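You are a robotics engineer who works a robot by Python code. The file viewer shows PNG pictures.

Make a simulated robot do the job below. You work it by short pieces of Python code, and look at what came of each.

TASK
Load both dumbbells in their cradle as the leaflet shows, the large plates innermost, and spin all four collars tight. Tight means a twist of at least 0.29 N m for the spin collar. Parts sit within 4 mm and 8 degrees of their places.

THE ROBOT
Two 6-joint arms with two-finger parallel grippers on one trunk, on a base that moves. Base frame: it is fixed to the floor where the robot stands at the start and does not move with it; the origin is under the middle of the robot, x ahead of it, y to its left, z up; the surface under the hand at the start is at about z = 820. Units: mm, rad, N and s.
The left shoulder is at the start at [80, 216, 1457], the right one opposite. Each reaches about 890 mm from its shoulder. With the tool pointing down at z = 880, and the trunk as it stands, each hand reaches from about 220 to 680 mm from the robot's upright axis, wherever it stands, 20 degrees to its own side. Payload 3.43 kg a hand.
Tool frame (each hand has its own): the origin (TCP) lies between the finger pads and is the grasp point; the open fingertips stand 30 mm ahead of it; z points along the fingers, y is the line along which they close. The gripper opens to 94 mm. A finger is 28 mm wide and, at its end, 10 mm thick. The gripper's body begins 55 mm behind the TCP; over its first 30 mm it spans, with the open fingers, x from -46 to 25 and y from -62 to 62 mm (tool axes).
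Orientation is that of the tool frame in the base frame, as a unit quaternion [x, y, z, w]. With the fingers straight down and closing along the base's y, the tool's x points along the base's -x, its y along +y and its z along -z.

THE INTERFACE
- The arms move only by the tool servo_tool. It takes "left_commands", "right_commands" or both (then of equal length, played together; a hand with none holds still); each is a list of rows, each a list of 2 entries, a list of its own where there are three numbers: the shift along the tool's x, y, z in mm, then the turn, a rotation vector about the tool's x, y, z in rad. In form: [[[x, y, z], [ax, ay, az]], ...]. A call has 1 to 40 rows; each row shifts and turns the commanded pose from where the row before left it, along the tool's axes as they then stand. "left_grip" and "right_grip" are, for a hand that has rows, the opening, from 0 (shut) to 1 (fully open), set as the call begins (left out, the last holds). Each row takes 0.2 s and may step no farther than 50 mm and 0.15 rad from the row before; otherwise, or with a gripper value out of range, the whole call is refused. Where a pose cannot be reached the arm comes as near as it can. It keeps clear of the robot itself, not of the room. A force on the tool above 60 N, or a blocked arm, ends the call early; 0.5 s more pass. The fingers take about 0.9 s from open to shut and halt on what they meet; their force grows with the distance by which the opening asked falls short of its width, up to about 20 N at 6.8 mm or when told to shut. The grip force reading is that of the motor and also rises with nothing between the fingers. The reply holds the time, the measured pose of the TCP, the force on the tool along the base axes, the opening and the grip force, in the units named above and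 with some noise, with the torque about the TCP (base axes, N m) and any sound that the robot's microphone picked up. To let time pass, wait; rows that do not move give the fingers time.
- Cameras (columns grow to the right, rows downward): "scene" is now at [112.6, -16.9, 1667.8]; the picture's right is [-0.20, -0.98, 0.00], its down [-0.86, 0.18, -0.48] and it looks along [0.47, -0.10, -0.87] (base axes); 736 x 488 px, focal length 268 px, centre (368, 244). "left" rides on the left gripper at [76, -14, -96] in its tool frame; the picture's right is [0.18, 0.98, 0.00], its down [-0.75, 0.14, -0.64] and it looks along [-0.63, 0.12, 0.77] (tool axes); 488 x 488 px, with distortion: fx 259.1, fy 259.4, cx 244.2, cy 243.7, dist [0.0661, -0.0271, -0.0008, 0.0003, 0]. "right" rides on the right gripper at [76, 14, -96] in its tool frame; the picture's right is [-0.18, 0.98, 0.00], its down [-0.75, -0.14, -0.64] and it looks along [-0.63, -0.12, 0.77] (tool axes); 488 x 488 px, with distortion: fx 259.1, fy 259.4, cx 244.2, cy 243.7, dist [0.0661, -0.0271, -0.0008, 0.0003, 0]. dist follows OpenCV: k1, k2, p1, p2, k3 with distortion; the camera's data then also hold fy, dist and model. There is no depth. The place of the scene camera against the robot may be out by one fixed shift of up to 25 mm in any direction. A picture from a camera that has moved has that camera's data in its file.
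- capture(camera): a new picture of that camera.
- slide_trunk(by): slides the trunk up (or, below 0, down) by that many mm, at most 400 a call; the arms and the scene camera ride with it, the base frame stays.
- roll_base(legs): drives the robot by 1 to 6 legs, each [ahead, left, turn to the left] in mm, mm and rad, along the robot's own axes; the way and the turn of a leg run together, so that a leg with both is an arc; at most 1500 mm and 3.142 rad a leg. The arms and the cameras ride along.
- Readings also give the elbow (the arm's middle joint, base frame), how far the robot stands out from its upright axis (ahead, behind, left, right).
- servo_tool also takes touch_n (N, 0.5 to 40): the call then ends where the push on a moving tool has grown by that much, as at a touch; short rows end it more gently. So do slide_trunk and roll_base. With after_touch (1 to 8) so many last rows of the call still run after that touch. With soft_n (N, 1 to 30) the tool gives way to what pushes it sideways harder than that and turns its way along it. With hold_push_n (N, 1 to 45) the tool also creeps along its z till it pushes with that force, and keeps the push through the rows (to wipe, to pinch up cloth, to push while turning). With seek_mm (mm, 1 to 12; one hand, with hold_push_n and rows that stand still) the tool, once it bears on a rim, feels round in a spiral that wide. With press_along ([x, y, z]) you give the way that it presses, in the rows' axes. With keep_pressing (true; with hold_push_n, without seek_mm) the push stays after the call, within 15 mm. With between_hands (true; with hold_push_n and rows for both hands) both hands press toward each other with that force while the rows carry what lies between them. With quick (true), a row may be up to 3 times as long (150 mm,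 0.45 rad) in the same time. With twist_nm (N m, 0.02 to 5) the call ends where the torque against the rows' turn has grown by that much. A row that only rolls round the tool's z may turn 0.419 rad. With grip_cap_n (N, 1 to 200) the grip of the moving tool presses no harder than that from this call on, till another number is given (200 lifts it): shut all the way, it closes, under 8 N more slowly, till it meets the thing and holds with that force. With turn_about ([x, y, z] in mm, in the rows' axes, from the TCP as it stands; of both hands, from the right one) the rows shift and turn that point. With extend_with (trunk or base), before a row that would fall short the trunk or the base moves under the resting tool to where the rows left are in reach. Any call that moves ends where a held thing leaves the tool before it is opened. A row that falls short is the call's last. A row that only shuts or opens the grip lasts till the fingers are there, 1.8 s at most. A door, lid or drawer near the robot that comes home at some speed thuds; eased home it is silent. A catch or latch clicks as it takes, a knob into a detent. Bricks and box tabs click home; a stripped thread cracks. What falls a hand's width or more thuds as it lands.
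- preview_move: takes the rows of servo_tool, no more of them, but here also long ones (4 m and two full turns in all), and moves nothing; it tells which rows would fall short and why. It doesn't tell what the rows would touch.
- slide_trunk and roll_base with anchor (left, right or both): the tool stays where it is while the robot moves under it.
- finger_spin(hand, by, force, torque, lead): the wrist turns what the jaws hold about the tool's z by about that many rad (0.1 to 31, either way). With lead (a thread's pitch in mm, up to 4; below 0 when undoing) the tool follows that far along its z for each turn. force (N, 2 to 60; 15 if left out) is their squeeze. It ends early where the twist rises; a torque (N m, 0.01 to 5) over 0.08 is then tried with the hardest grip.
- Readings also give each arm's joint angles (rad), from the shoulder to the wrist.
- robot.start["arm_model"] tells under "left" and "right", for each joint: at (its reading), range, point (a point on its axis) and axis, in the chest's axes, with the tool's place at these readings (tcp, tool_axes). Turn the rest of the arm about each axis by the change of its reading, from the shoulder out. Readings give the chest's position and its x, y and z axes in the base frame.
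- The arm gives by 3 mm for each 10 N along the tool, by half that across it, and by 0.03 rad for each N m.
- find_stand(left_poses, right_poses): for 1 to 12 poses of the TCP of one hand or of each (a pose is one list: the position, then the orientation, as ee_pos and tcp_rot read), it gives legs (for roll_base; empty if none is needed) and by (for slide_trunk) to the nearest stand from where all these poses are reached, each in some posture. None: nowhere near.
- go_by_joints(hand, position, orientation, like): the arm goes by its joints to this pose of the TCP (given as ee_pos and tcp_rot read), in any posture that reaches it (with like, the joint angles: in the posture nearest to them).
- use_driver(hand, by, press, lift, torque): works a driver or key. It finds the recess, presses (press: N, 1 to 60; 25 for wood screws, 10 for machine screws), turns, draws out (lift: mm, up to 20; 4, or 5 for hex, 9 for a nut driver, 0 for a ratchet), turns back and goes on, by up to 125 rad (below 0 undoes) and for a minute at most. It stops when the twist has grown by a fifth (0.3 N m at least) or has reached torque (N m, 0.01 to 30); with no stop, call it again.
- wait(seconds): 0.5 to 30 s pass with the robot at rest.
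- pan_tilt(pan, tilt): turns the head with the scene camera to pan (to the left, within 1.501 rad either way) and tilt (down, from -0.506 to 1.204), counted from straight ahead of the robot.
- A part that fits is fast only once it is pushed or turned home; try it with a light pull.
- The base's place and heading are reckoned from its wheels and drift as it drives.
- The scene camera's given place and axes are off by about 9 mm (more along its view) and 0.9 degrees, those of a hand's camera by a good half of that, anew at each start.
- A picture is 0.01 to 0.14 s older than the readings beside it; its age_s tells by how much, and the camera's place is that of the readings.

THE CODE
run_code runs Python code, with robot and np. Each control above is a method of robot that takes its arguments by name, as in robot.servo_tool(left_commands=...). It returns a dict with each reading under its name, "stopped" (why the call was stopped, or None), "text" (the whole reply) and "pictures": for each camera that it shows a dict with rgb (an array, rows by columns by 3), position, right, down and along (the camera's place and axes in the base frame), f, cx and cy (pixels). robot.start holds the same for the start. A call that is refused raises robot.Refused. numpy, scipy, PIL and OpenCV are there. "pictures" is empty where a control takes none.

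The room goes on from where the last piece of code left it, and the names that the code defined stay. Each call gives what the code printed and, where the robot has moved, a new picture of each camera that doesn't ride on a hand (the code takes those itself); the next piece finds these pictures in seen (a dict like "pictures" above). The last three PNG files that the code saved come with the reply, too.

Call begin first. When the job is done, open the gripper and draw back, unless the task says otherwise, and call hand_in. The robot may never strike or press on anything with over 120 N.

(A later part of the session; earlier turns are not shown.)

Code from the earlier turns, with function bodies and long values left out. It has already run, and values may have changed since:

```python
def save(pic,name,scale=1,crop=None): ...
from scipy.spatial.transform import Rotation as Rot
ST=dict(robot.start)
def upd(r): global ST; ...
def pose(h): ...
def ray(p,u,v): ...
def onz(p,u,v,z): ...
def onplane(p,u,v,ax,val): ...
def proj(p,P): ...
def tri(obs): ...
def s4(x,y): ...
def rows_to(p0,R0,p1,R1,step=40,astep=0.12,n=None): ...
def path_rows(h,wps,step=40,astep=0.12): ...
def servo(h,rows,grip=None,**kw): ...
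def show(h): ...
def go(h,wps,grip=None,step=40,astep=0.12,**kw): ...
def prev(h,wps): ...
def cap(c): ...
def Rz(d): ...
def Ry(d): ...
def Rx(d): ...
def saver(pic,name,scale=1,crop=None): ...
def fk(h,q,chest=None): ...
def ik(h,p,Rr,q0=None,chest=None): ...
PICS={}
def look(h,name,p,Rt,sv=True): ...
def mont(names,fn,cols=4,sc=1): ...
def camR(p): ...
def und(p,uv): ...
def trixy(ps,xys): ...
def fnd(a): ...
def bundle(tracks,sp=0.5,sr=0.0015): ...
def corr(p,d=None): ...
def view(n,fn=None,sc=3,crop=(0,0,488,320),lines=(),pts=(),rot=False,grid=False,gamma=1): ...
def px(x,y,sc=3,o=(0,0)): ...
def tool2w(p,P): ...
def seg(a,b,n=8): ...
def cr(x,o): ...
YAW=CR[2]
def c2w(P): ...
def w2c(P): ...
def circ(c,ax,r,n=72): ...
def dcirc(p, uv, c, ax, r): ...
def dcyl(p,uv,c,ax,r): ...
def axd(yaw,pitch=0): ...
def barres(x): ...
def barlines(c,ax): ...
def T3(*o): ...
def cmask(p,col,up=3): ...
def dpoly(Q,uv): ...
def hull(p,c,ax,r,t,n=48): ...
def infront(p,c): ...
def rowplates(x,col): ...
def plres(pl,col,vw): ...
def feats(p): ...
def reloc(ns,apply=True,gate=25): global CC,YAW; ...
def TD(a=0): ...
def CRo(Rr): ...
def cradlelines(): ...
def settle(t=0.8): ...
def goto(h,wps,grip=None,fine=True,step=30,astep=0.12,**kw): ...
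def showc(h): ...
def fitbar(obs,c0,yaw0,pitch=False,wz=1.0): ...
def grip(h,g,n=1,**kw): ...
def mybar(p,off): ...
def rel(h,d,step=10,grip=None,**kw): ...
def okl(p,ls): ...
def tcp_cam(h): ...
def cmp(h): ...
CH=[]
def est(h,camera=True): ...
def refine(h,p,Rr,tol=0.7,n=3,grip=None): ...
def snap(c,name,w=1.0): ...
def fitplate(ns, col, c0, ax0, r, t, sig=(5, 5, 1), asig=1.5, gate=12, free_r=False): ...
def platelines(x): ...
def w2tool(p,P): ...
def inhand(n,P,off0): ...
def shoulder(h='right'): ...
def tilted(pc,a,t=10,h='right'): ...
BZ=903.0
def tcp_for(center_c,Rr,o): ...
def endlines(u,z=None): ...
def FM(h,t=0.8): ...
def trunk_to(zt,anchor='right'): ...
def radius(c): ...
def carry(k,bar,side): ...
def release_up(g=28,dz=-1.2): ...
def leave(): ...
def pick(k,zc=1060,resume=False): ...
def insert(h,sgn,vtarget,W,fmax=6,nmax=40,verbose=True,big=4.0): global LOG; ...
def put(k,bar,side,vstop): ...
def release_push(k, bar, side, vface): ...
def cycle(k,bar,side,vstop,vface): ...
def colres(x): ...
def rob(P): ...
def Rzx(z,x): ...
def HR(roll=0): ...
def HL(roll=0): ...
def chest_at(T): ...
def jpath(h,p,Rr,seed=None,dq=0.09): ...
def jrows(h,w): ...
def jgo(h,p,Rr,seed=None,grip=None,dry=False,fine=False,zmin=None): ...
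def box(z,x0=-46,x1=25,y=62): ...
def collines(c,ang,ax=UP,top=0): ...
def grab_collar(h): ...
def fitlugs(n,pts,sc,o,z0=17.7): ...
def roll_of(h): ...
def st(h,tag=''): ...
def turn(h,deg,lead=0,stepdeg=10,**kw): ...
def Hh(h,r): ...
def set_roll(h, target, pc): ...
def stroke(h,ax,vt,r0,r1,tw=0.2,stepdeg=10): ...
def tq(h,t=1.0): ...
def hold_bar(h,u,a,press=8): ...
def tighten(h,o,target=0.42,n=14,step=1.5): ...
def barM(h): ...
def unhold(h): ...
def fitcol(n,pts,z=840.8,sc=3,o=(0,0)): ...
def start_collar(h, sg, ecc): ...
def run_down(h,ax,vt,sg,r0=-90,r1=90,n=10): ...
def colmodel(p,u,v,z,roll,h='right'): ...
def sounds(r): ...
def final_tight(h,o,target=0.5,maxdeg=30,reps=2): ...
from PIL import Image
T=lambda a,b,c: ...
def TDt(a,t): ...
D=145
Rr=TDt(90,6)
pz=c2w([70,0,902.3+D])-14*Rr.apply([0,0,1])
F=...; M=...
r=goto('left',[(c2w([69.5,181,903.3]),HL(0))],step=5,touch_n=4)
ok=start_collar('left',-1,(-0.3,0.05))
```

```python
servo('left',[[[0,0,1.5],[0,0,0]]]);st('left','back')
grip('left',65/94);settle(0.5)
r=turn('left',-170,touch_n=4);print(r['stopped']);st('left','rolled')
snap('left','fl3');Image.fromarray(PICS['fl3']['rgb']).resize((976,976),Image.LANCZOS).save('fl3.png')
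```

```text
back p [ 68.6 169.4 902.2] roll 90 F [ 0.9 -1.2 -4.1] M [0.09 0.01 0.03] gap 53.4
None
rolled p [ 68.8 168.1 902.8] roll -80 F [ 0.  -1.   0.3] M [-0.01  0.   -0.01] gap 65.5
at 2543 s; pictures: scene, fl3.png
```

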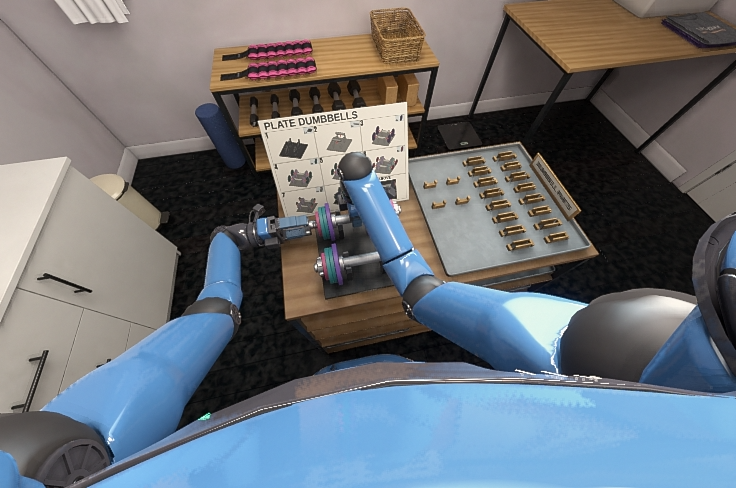

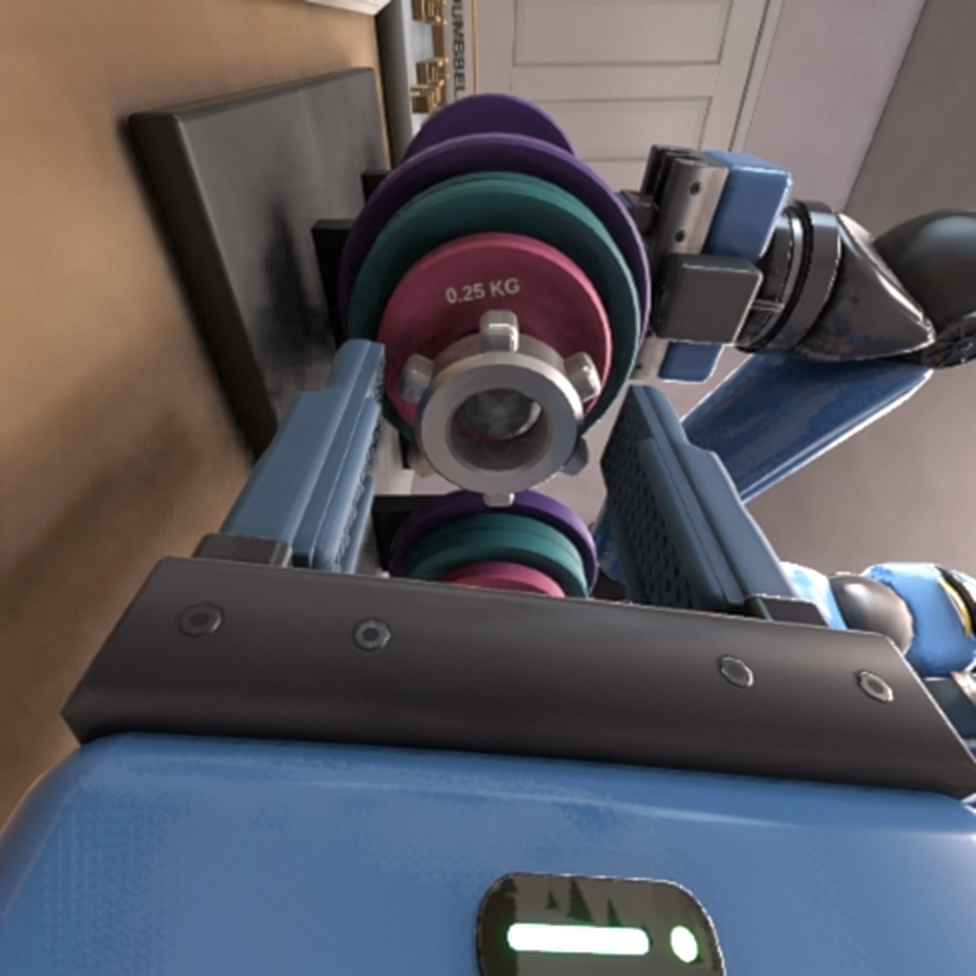

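```python
vt=run_down('left',[69.3,902.3],169.0,-1,n=3);print(vt)
snap('left','fl4');Image.fromarray(PICS['fl4']['rgb']).resize((976,976),Image.LANCZOS).save('fl4.png')
```

```text
grip p [ 68.8 169.5 902.6] roll -90 F [-2.4 -1.7  0.8] M [-0.04  0.03 -0.04] gap 53.2
 turned p [ 69.6 165.8 903. ] roll 90 F [4.7 2.7 0.2] M [-0.01  0.04 -0.01] gap 53.2
 grip p [ 68.3 166.9 902.2] roll -90 F [-2.1  1.6 -0.2] M [-0.05  0.02 -0.02] gap 53.4
 turned p [ 70.2 163.7 902.1] roll 90 F [2.9 0.8 0.4] M [-0.05  0.06  0.26] gap 53.4
 grip p [ 68.9 161.7 902.6] roll -90 F [-2.8 -1.   0.7] M [-0.    0.03  0.02] gap 53.7
 turned p [ 70.6 158.6 902.2] roll 90 F [ 5.6 -0.5  0.4] M [0.19 0.05 0.16] gap 53.7
159.47499999999997
at 2583 s; pictures: scene, fl4.png
```

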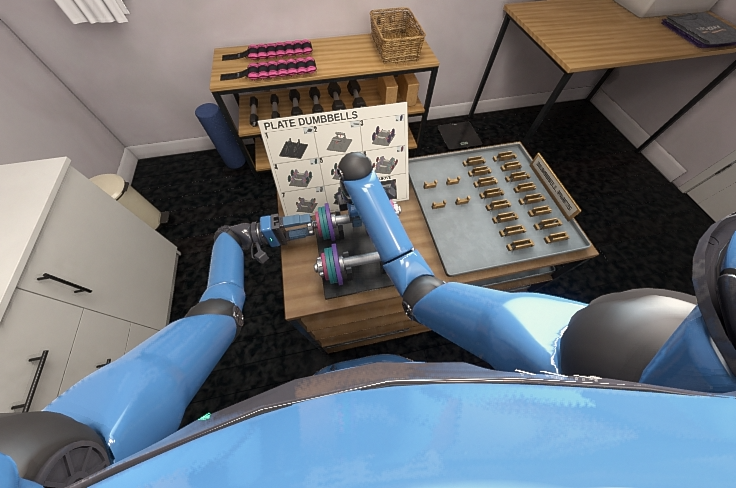

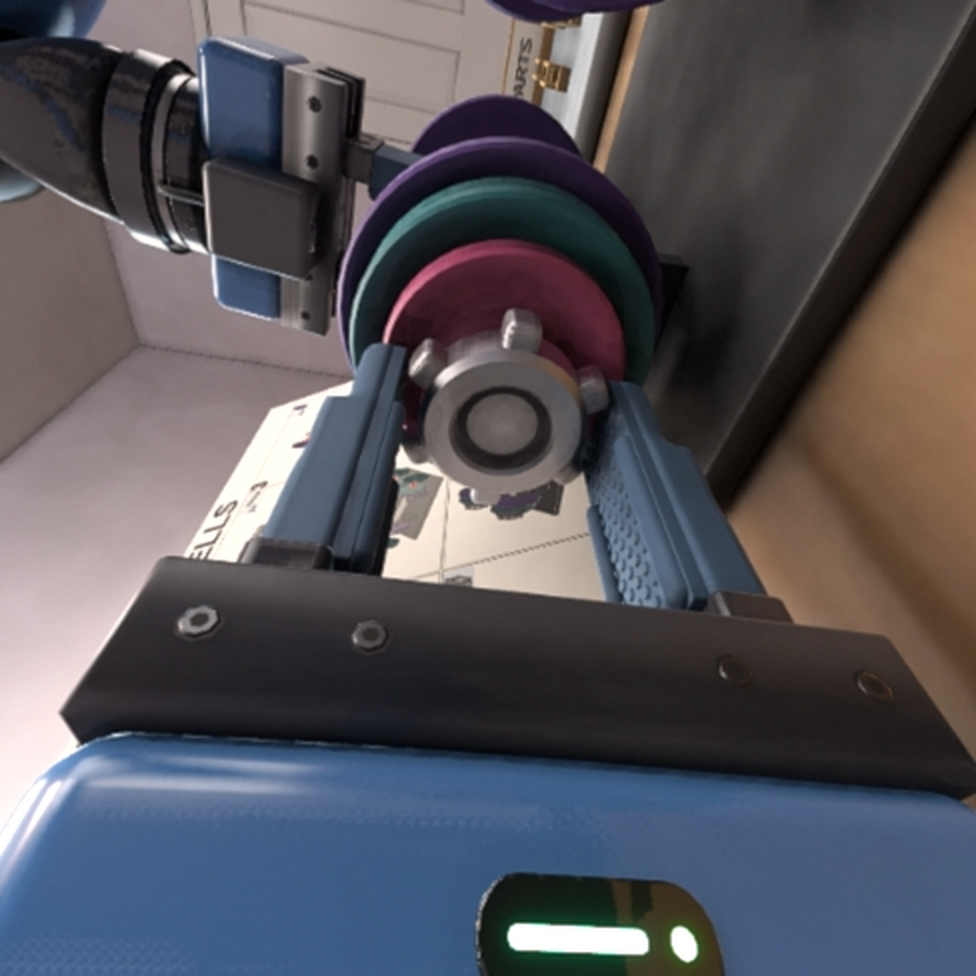

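```python
vt=run_down('left',[69.3,902.3],vt+0.5,-1,n=7);print(vt)
showc('left');showc('right')
snap('left','fl5');Image.fromarray(PICS['fl5']['rgb']).resize((976,976),Image.LANCZOS).save('fl5.png')
```

```text
grip p [ 68.8 160.5 902.5] roll -90 F [-1.7  1.2 -0.6] M [-0.03  0.01  0.03] gap 53.3
 turned p [ 69.5 157.2 902.3] roll 90 F [ 2.1 -0.6  0.4] M [-0.1   0.04  0.24] gap 53.3
 grip p [ 69.1 157.6 902.9] roll -90 F [0.8 0.7 0.1] M [ 0.02  0.02 -0.01] gap 53.4
 turned p [ 69.  154.2 901.6] roll 90 F [ 1.6  4.8 -1.1] M [ 0.01  0.03 -0.04] gap 53.4
 grip p [ 69.6 153.1 902.3] roll -90 F [ 1.7  0.6 -0.8] M [ 0.02 -0.    0.02] gap 53.3
 turned p [ 69.  150.3 901.7] roll 90 F [-2.2 -0.8  4.2] M [0.01 0.05 0.01] gap 53.3
 grip p [ 68.6 149.8 902.6] roll -90 F [-2.7  1.3  0.8] M [-0.04 -0.    0.02] gap 53.4
 turned p [ 70.2 146.4 902.9] roll 90 F [ 0.8  2.3 -0.4] M [-0.11 -0.    0.14] gap 53.4
 grip p [ 68.2 146.8 901.9] roll -90 F [-2.2 -1.4  2.9] M [ 0.    0.01 -0.01] gap 53.5
STOPPED stopped in row 12 (left hand): the torque grew by the amount asked; the commanded pose is now the measured one
 turned p [ 69.1 145.3 901.2] roll 11 F [-0.6  0.5  0.3] M [-0.2  -0.17 -0.12] gap 53.5
147.27499999999992
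left c [ 69.6  145.79 900.1 ] x [-0.18 -0.01  0.98] z [ 0.   -1.   -0.01] F [-0.6  0.5  0.3] M [-0.2  -0.17 -0.12] gap 53.5 gf 19.7 q [ 0.14  0.44  0.    0.79  1.52 -1.68  1.04] trunk 1355.1
right c [ 68.59   0.28 913.8 ] x [ 0. -1. -0.] z [ 0.09  0.   -1.  ] F [-2.7  0.8  0.6] M [ 0.07  0.32 -0.01] gap 28.1 gf 19.7 q [-0.31  0.39  0.    1.56 -0.02 -1.86 -1.29] trunk 1355.1
at 2647 s; pictures: scene, fl5.png
```

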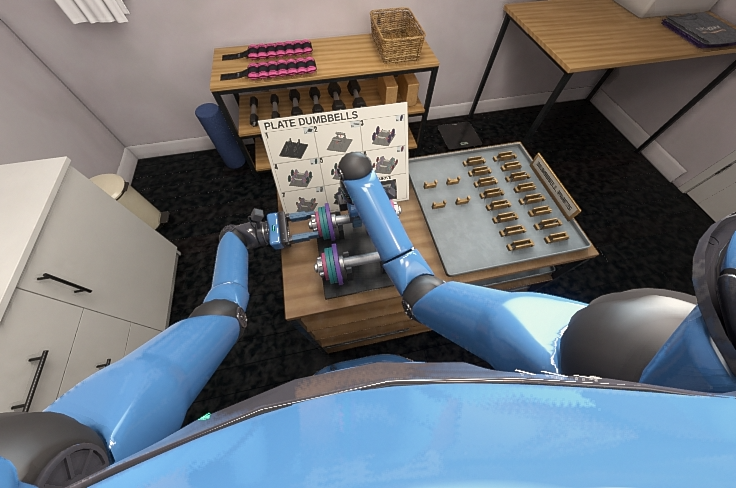

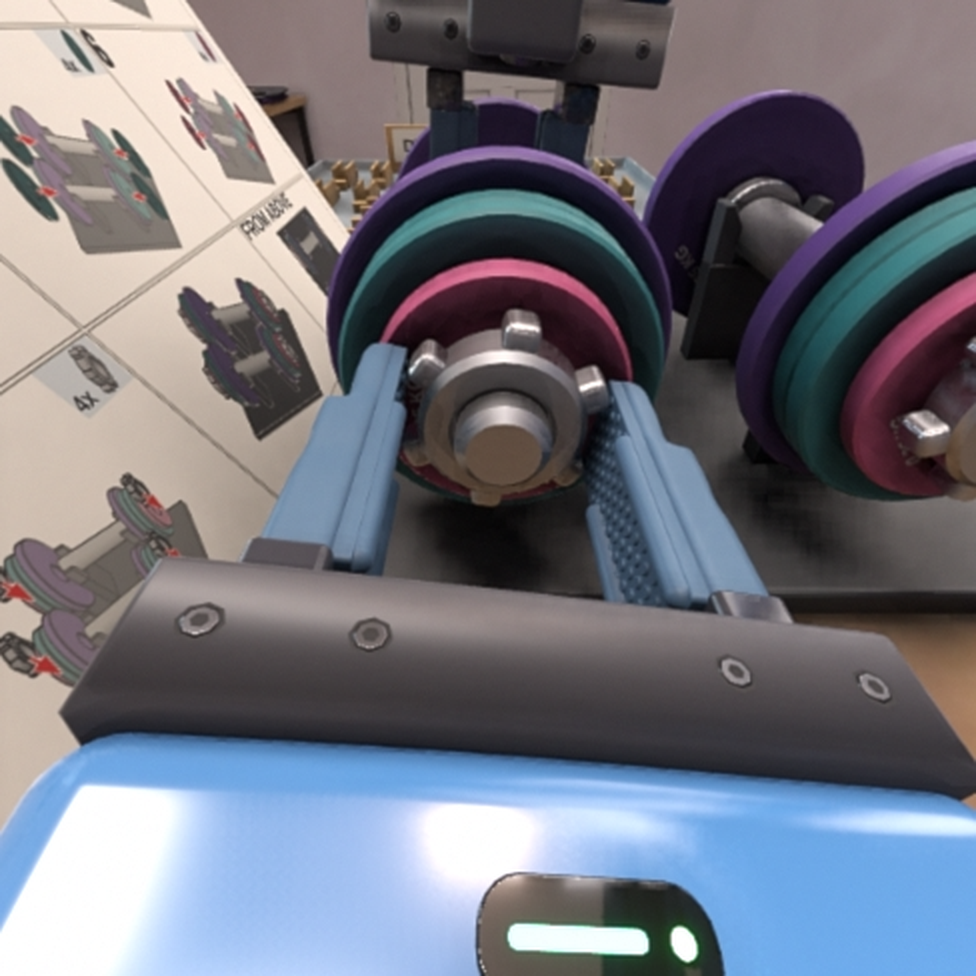

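```python
rel('right',[0,0,-2.0],1);print(FM('right',0.6))
print(tq('left')[:2])
print(final_tight('left','right'))
T,F,r2=tq('left',1.0);print('static %.2f'%T)
for k in range(4):
    if T>0.45:break
    r=turn('left',1.0);T,F,r2=tq('left',1.0);print('twist %.2f'%T,F.round(1),'holder %.2f'%barM('right'),sounds(r)+sounds(r2),roll_of('left'))
showc('left');showc('right')
snap('left','fl6');Image.fromarray(PICS['fl6']['rgb']).resize((976,976),Image.LANCZOS).save('fl6.png')
```

```text
(array([-0.01,  0.51,  2.7 ]), array([ 0.13,  0.26, -0.05]))
(np.float64(-0.1466595781464386), array([ 0.03,  0.74, -1.04]))
STOPPED stopped in row 8 (left hand): the torque grew by the amount asked; the commanded pose is now the measured one
from twist -0.02 roll 10.6 -> 17.0 stopped True []
STOPPED stopped in row 3 (left hand): the torque grew by the amount asked; the commanded pose is now the measured one
from twist 0.13 roll 16.9 -> 17.6 stopped True []
  step: twist 0.25 holder -0.08 []
  step: twist 0.41 holder -0.32 []
True
static 0.36
twist 0.46 [-5.2  4.1  0.8] holder -0.34 [] 19.72359421673454
left c [ 69.37 145.62 900.4 ] x [-0.34 -0.01  0.94] z [ 0.   -1.   -0.01] F [-2.2 -0.7 -6.3] M [0.04 0.46 0.01] gap 53.5 gf 20.2 q [ 0.14  0.44  0.    0.8   1.52 -1.68  0.89] trunk 1356.1
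right c [ 66.99   0.45 914.3 ] x [-0.   -1.   -0.01] z [ 0.13  0.01 -0.99] F [-2.6  0.4 -0.2] M [-0.04 -0.31 -0.01] gap 28.1 gf 20.1 q [-0.32  0.37  0.    1.59 -0.03 -1.83 -1.29] trunk 1356.1
at 2661 s; pictures: scene, fl6.png
```

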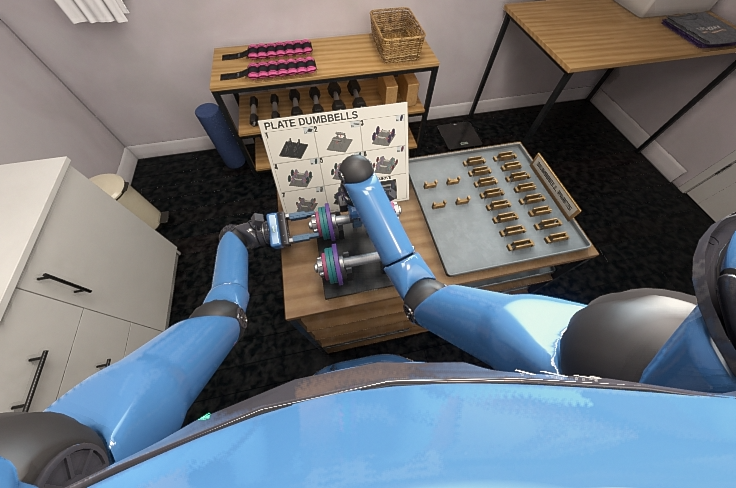

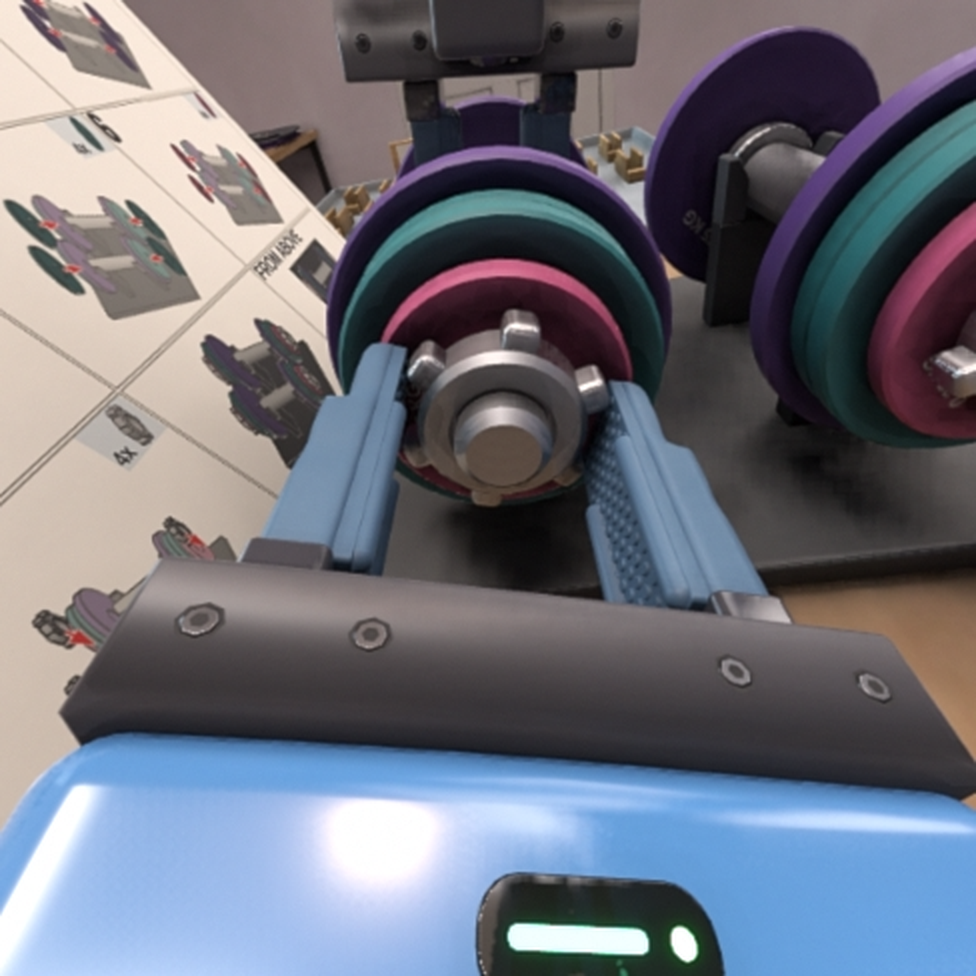

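```python
r=turn('left',0.7);T,F,r2=tq('left',1.0);print('twist %.2f'%T,F.round(1),'holder %.2f'%barM('right'),sounds(r)+sounds(r2),roll_of('left'))
grip('left',66/94);settle(0.6)
r=rel('left',[0,50,0],10,touch_n=5);assert not r['stopped']
grip('right',52/94);settle(0.6);showc('left');showc('right')
snap('left','fl7');Image.fromarray(PICS['fl7']['rgb']).resize((976,976),Image.LANCZOS).save('fl7.png')
r=upd(robot.slide_trunk(by=143.0,touch_n=6));CH.clear();print(r['stopped'],sounds(r));settle(0.6)
showc('left');showc('right')
```

```text
twist 0.44 [-0.8 -1.3  1.9] holder -0.36 [] 20.592924015611143
left c [ 70.35 192.93 900.9 ] x [-0.36 -0.01  0.93] z [ 0.   -1.   -0.01] F [ 0.9 -0.3  0.5] M [-0.01  0.    0.  ] gap 66.6 gf 0.1 q [ 0.24  0.48  0.    0.72  1.49 -1.77  0.82] trunk 1356.1
right c [ 67.25  -0.41 913.8 ] x [ 0.   -1.   -0.01] z [ 0.12  0.01 -0.99] F [-0.1  0.2  0.2] M [ 0.    0.01 -0.05] gap 51.8 gf 0.0 q [-0.32  0.38  0.    1.58 -0.03 -1.84 -1.29] trunk 1356.1
None []
left c [  70.81  194.48 1044.3 ] x [-0.36 -0.01  0.93] z [ 0.   -1.   -0.01] F [ 0.7 -0.1  0.5] M [ 0.02  0.01 -0.01] gap 66.6 gf 0.0 q [ 0.24  0.48  0.    0.72  1.49 -1.77  0.83] trunk 1498.3
right c [  67.8     0.41 1056.9 ] x [ 0.   -1.   -0.01] z [ 0.12  0.01 -0.99] F [ 0.3  0.1 -0.3] M [-0.01  0.02  0.  ] gap 51.8 gf 0.0 q [-0.31  0.38  0.    1.58 -0.03 -1.84 -1.29] trunk 1498.3
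at 2679 s; pictures: scene, fl7.png
```

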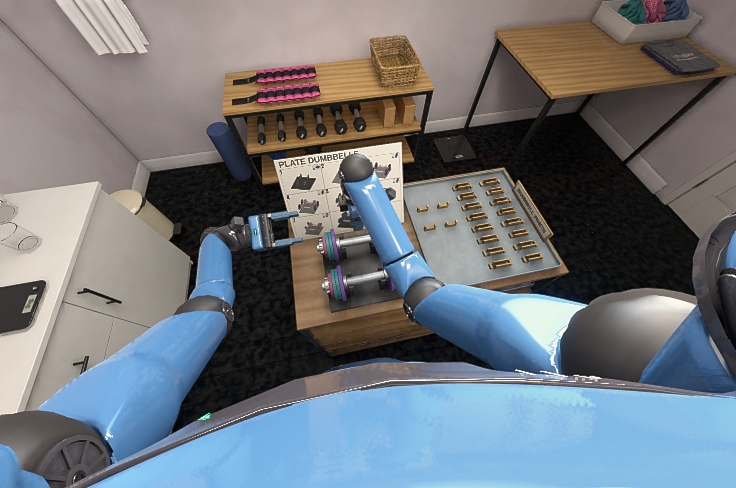

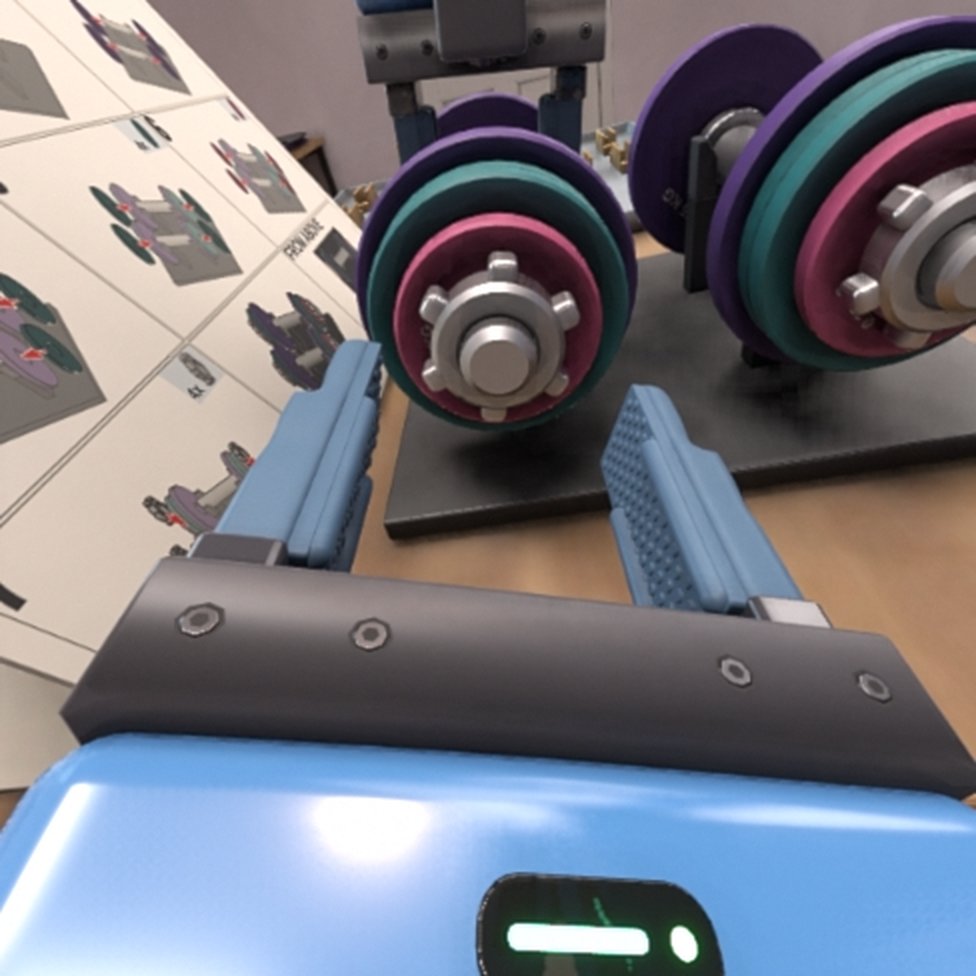

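```python
r=goto('left',[(c2w([-60,290,1045]),HL(0))],fine=False,step=20,grip=1.0)
def campose(cpos,tilt):
    Rr=Rot.from_rotvec(Rz(YAW).apply([-1,0,0])*np.radians(tilt))*TD(90)
    return c2w(cpos)-Rr.apply([76,14,-96]),Rr
for v in(-95,95):
    for t in (20,30):
        p,Rr=campose([0,v,1120],t);print(v,t,w2c(p).round(0),Rz(-YAW).apply(Rr.apply([-0.63,-0.12,0.77])).round(2),prev('right',[(p,Rr)])[:200])
```

```text
Traceback (most recent call last):
  File "code118", line 2, in <module>
    r=goto('left',[(c2w([-60,290,1045]),HL(0))],fine=False,step=20,grip=1.0)
  File "code23", line 13, in goto
    assert 'every row' in t,t
           ^^^^^^^^^^^^^^^^
AssertionError: left hand would fall short: row 2 (row 2: joint 5 at its end (1 is at the shoulder); short by 35.0 mm and 0.087 rad; the last pose is in reach with the trunk moved by -250.0 mm; with extend_with the robot looks for a place from which the rows are in reach)
at 2679 s; pictures: scene
```

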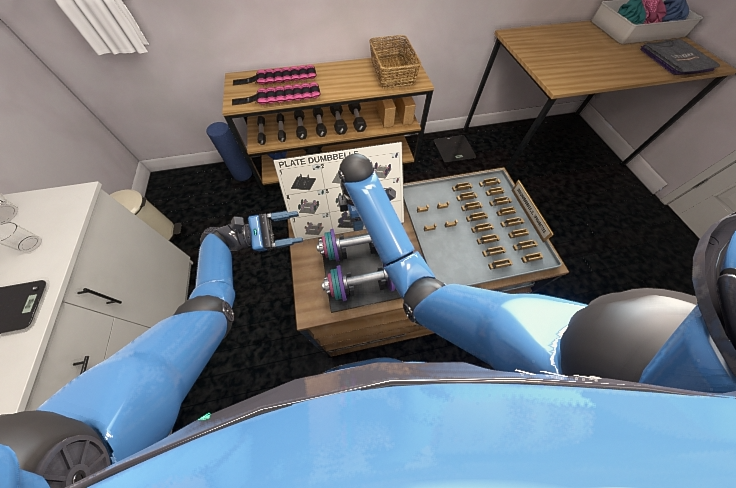

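```python
r=goto('left',[(c2w([-70,240,1045]),Rz(15)*HL(0))],fine=False,step=20,grip=1.0);showc('left')
def campose(cpos,tilt):
    Rr=Rot.from_rotvec(Rz(YAW).apply([-1,0,0])*np.radians(tilt))*TD(90)
    return c2w(cpos)-Rr.apply([76,14,-96]),Rr
for v in(-95,95):
    for t in (20,30):
        p,Rr=campose([0,v,1120],t);print(v,t,w2c(p).round(0),Rz(-YAW).apply(Rr.apply([-0.63,-0.12,0.77])).round(2),prev('right',[(p,Rr)])[:200])
```

```text
left c [ -72.5   241.58 1044.3 ] x [0. 0. 1.] z [ 0.26 -0.97  0.  ] F [ 0.3  0.1 -0.3] M [0.   0.01 0.05] gap 93.9 gf 0.0 q [ 0.51 -0.09  0.    1.49  1.53 -1.79  1.4 ] trunk 1498.3
-95 20 [  14.  -56. 1004.] [ 0.12  0.33 -0.94] every row is in reach
-95 30 [ 14. -77. 999.] [ 0.12  0.16 -0.98] every row is in reach
95 20 [  14.  134. 1004.] [ 0.12  0.33 -0.94] every row is in reach
95 30 [ 14. 113. 999.] [ 0.12  0.16 -0.98] every row is in reach
at 2682 s; pictures: scene
```

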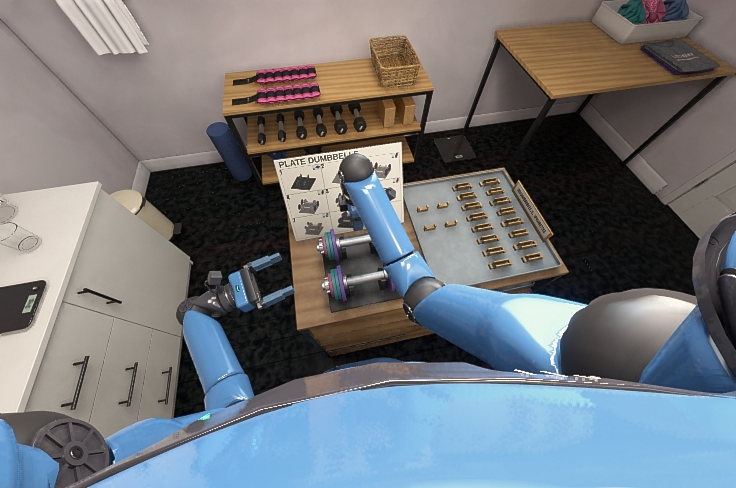

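```python
for cand in [([-150,300,1060],40),([-130,280,1050],35),([-120,260,1045],30)]:
    t=prev('left',[(c2w(cand[0]),Rz(cand[1])*HL(0))]);print(cand,t[:100])
    if 'every row' in t:break
r=goto('left',[(c2w(cand[0]),Rz(cand[1])*HL(0))],fine=False,step=20);showc('left')
p,Rr=campose([0,-105,1135],20);r=goto('right',[(p,Rr)],fine=False,step=20,grip=1.0);snap('right','chkR')
view('chkR','chkR.png',4,(60,40,420,260))
```

```text
([-150, 300, 1060], 40) left hand would fall short: row 2 (row 2: the arm would meet the robot's body; short by 49.0 mm and 
([-130, 280, 1050], 35) left hand would fall short: row 2 (row 2: the arm would meet the robot's body; short by 24.0 mm and 
([-120, 260, 1045], 30) left hand would fall short: row 1 (row 1: the arm would meet the robot's body; short by 9.0 mm and 0
Traceback (most recent call last):
  File "code120", line 5, in <module>
    r=goto('left',[(c2w(cand[0]),Rz(cand[1])*HL(0))],fine=False,step=20);showc('left')
  File "code23", line 13, in goto
    assert 'every row' in t,t
           ^^^^^^^^^^^^^^^^
AssertionError: left hand would fall short: row 1 (row 1: the arm would meet the robot's body; short by 9.0 mm and 0.052 rad; the last pose is in reach with the trunk moved by -250.0 mm; with extend_with the robot looks for a place from which the rows are in reach)
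at 2682 s; pictures: scene
```

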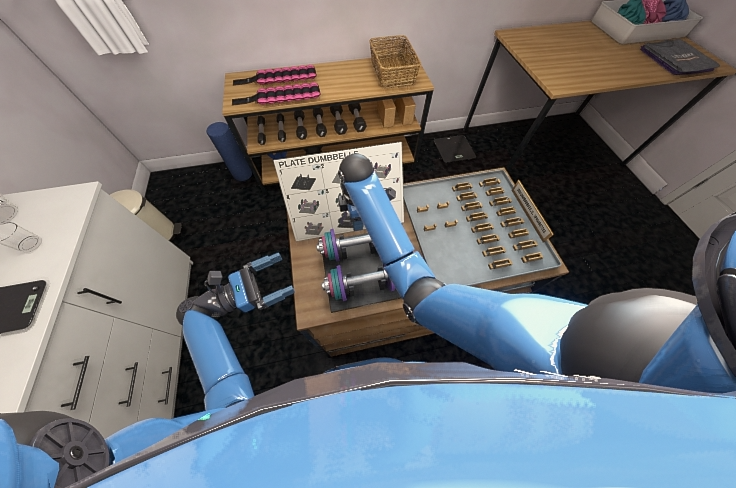

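```python
p,Rr=campose([0,-105,1135],20);r=goto('right',[(p,Rr)],fine=False,step=20,grip=1.0);snap('right','chkR')
view('chkR','chkR.png',4,(60,40,420,260))
r=goto('right',[(c2w([-40,-200,1040]),TD(90))],fine=False,step=20)
r=goto('left',[(c2w([-60,240,1035]),HL(10))],fine=False,step=20)
jgo('left',c2w([-1,200,1035]),TD(-90),[0,0.3,0,1.4,0,-1.7,-1.3],zmin=955)
Rr=Rot.from_rotvec(Rz(YAW).apply([1,0,0])*np.radians(20))*TD(-90);p=c2w([0,105,1135])-Rr.apply([76,-14,-96]);print(w2c(p))
r=goto('left',[(p,Rr)],fine=False,step=20);snap('left','chkL')
view('chkL','chkL.png',4,(68,40,428,260))
```

```text
[  14.     66.42 1018.8 ]
at 2696 s; pictures: scene, chkR.png, chkL.png
```

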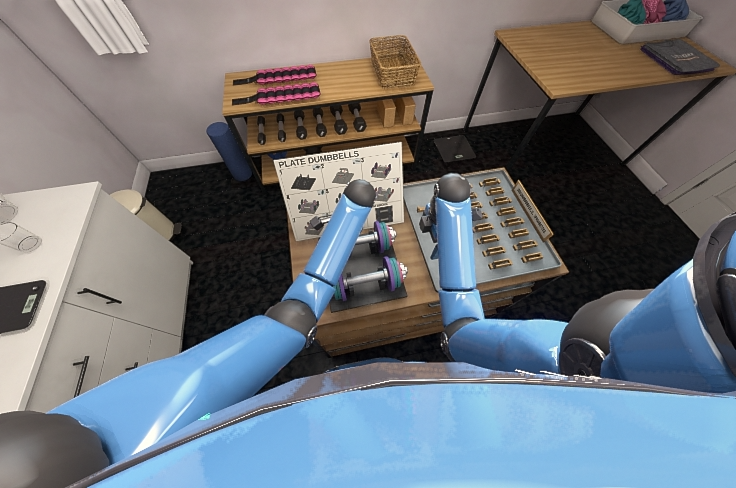

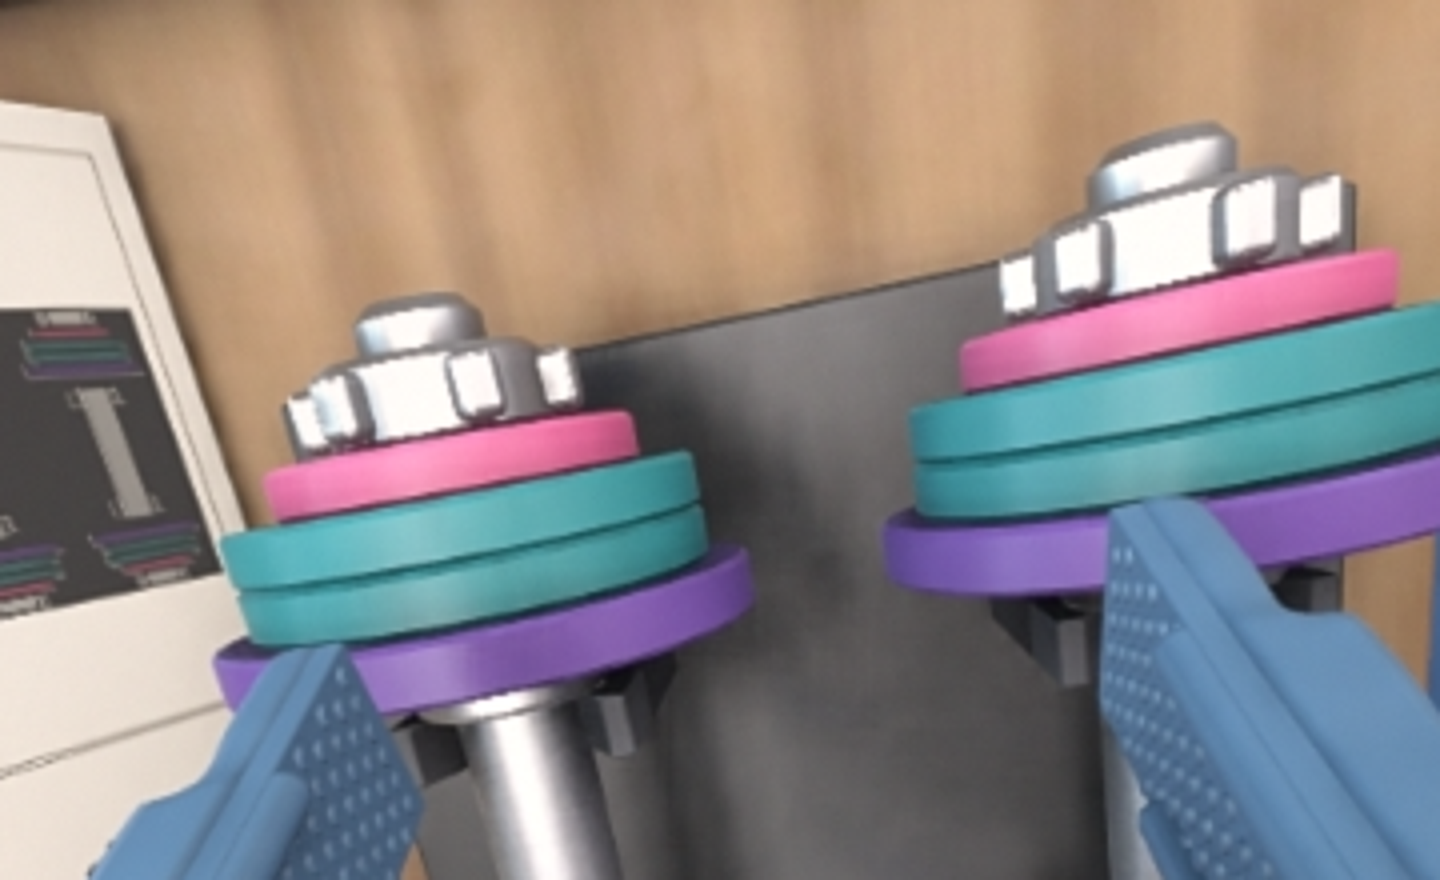

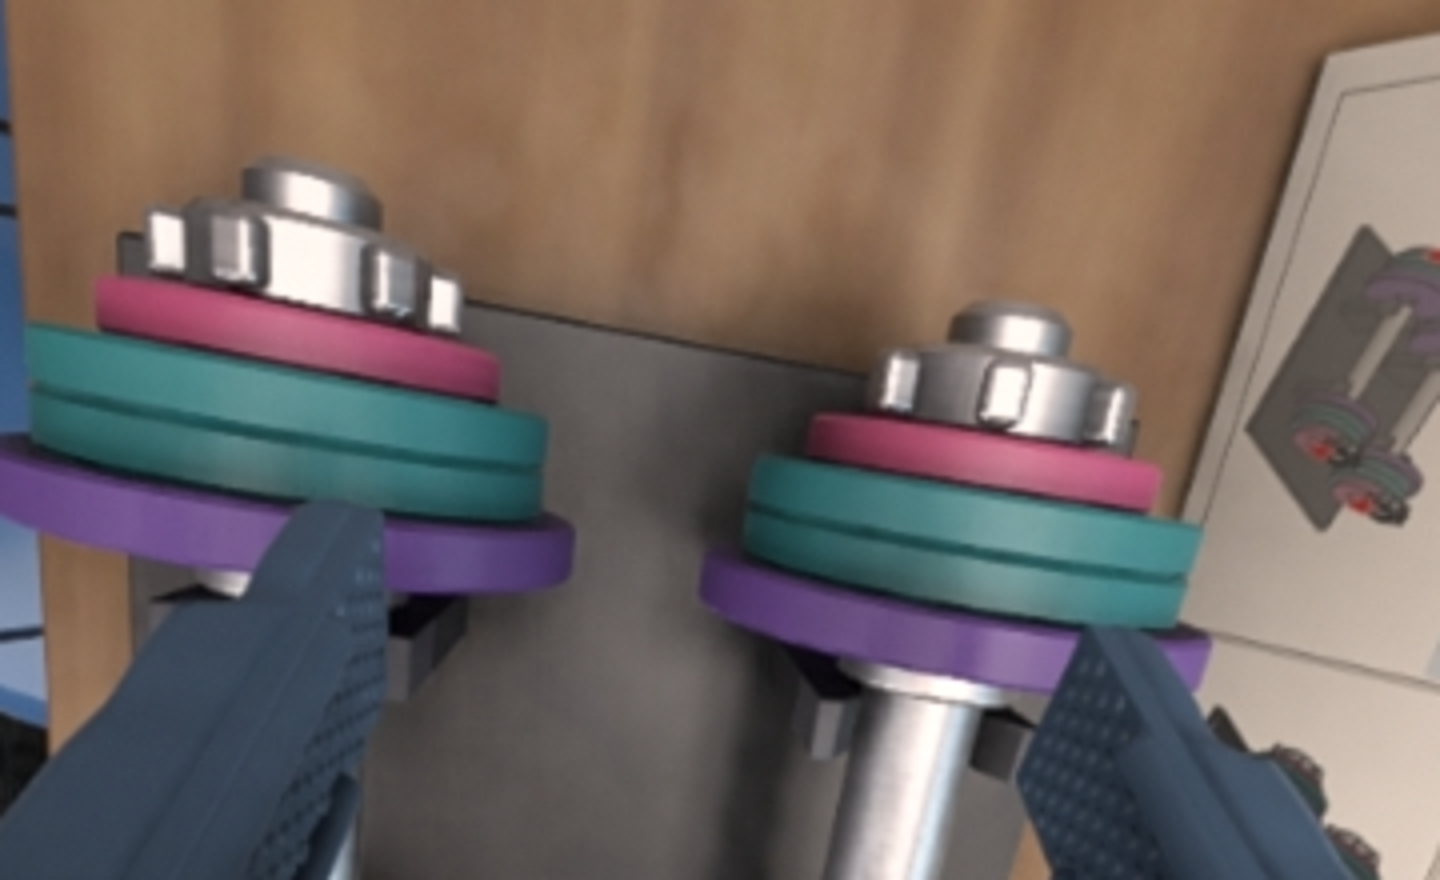

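```python
r=goto('left',[(c2w([0,120,1040]),TD(-90)),(c2w([-90,250,1042]),TD(-90))],fine=False,step=20,grip=1.0)
r=goto('right',[(c2w([-90,-250,1042]),TD(90))],fine=False,step=20,grip=1.0)
r=upd(robot.wait(seconds=2));print(sounds(r));showc('left');showc('right')
snap('scene','fin');view('fin','fin.png',5,(270,130,470,330))
```

```text
Traceback (most recent call last):
  File "code122", line 2, in <module>
    r=goto('left',[(c2w([0,120,1040]),TD(-90)),(c2w([-90,250,1042]),TD(-90))],fine=False,step=20,grip=1.0)
  File "code23", line 13, in goto
    assert 'every row' in t,t
           ^^^^^^^^^^^^^^^^
AssertionError: left hand would fall short: row 4 (row 4: joint 5 at its end (1 is at the shoulder); short by 50.0 mm and 0.0 rad; no clear posture reaches the last pose from here; it does with the base 100.0 mm ahead and 0.0 to the left; it does with the tool turned by [0.209, -0.157, 0.0] rad about the base axes; with extend_with the robot looks for a place from which the rows are in reach)
at 2696 s; pictures: scene
```

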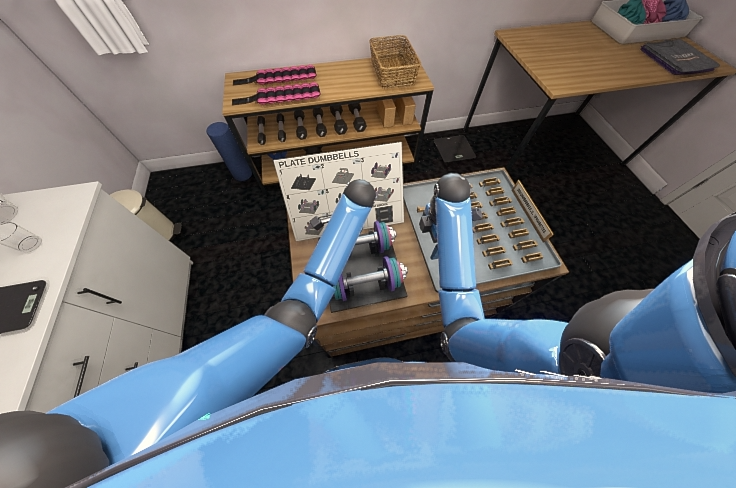

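```python
pl=tilted([-50,290,1060],-90,20,'left');pr=tilted([-50,-270,1060],90,20,'right')
print(prev('left',[(c2w([0,120,1035]),TD(-90)),pl]),prev('right',[pr]))
r=goto('left',[(c2w([0,120,1035]),TD(-90)),pl],fine=False,step=20,grip=1.0)
r=goto('right',[pr],fine=False,step=20,grip=1.0)
r=upd(robot.wait(seconds=2));print(sounds(r));showc('left');showc('right')
snap('scene','fin');view('fin','fin.png',5,(270,130,470,330))
```

```text
every row is in reach every row is in reach
[]
left c [ -46.26  290.05 1057.6 ] x [ 0.  1. -0.] z [ 0.35 -0.   -0.94] F [-0.5  0.4  1. ] M [-0.04 -0.01 -0.04] gap 93.9 gf 0.1 q [ 0.01 -0.14  0.    2.2  -0.   -1.71 -1.56] trunk 1498.1
right c [ -49.54 -268.98 1063.3 ] x [-0.02 -0.99  0.12] z [ 0.32 -0.12 -0.94] F [0.5 0.  0.7] M [ 0.01 -0.   -0.02] gap 94.2 gf 0.0 q [ 0.33 -0.05  0.    2.12  0.   -1.73 -1.92] trunk 1498.1
at 2703 s; pictures: scene, fin.png
```

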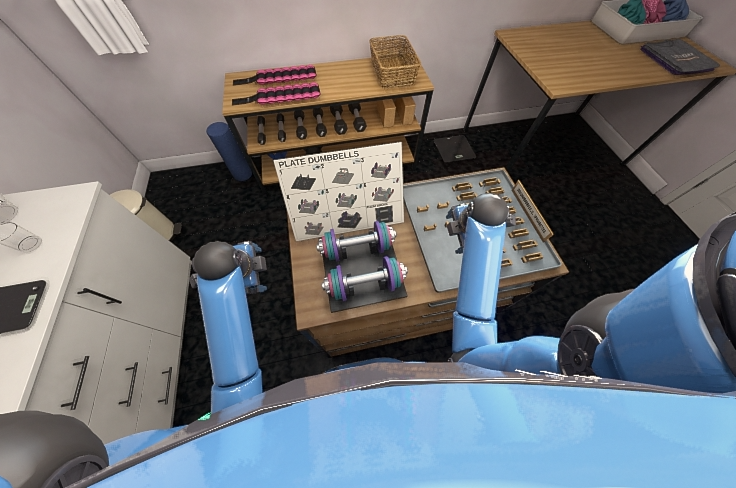

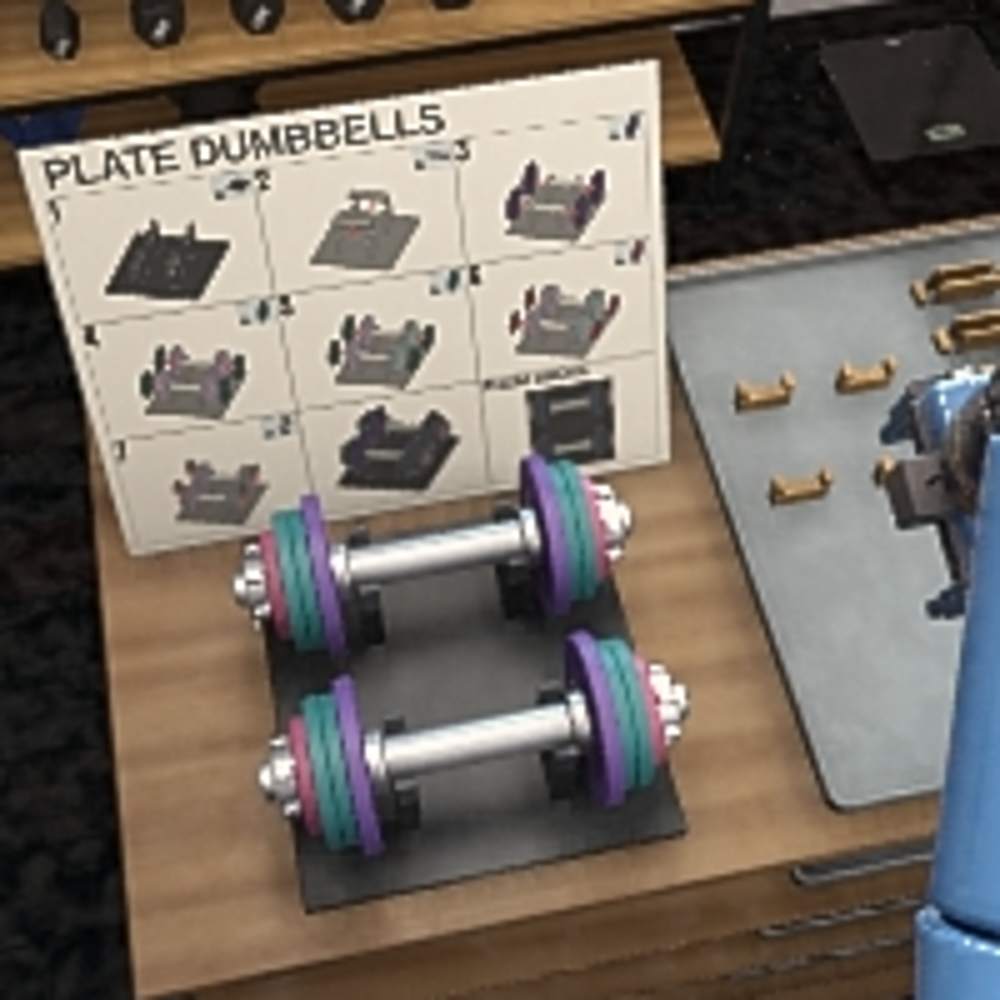

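Request:
hand_in()

```text
Handed in.
```

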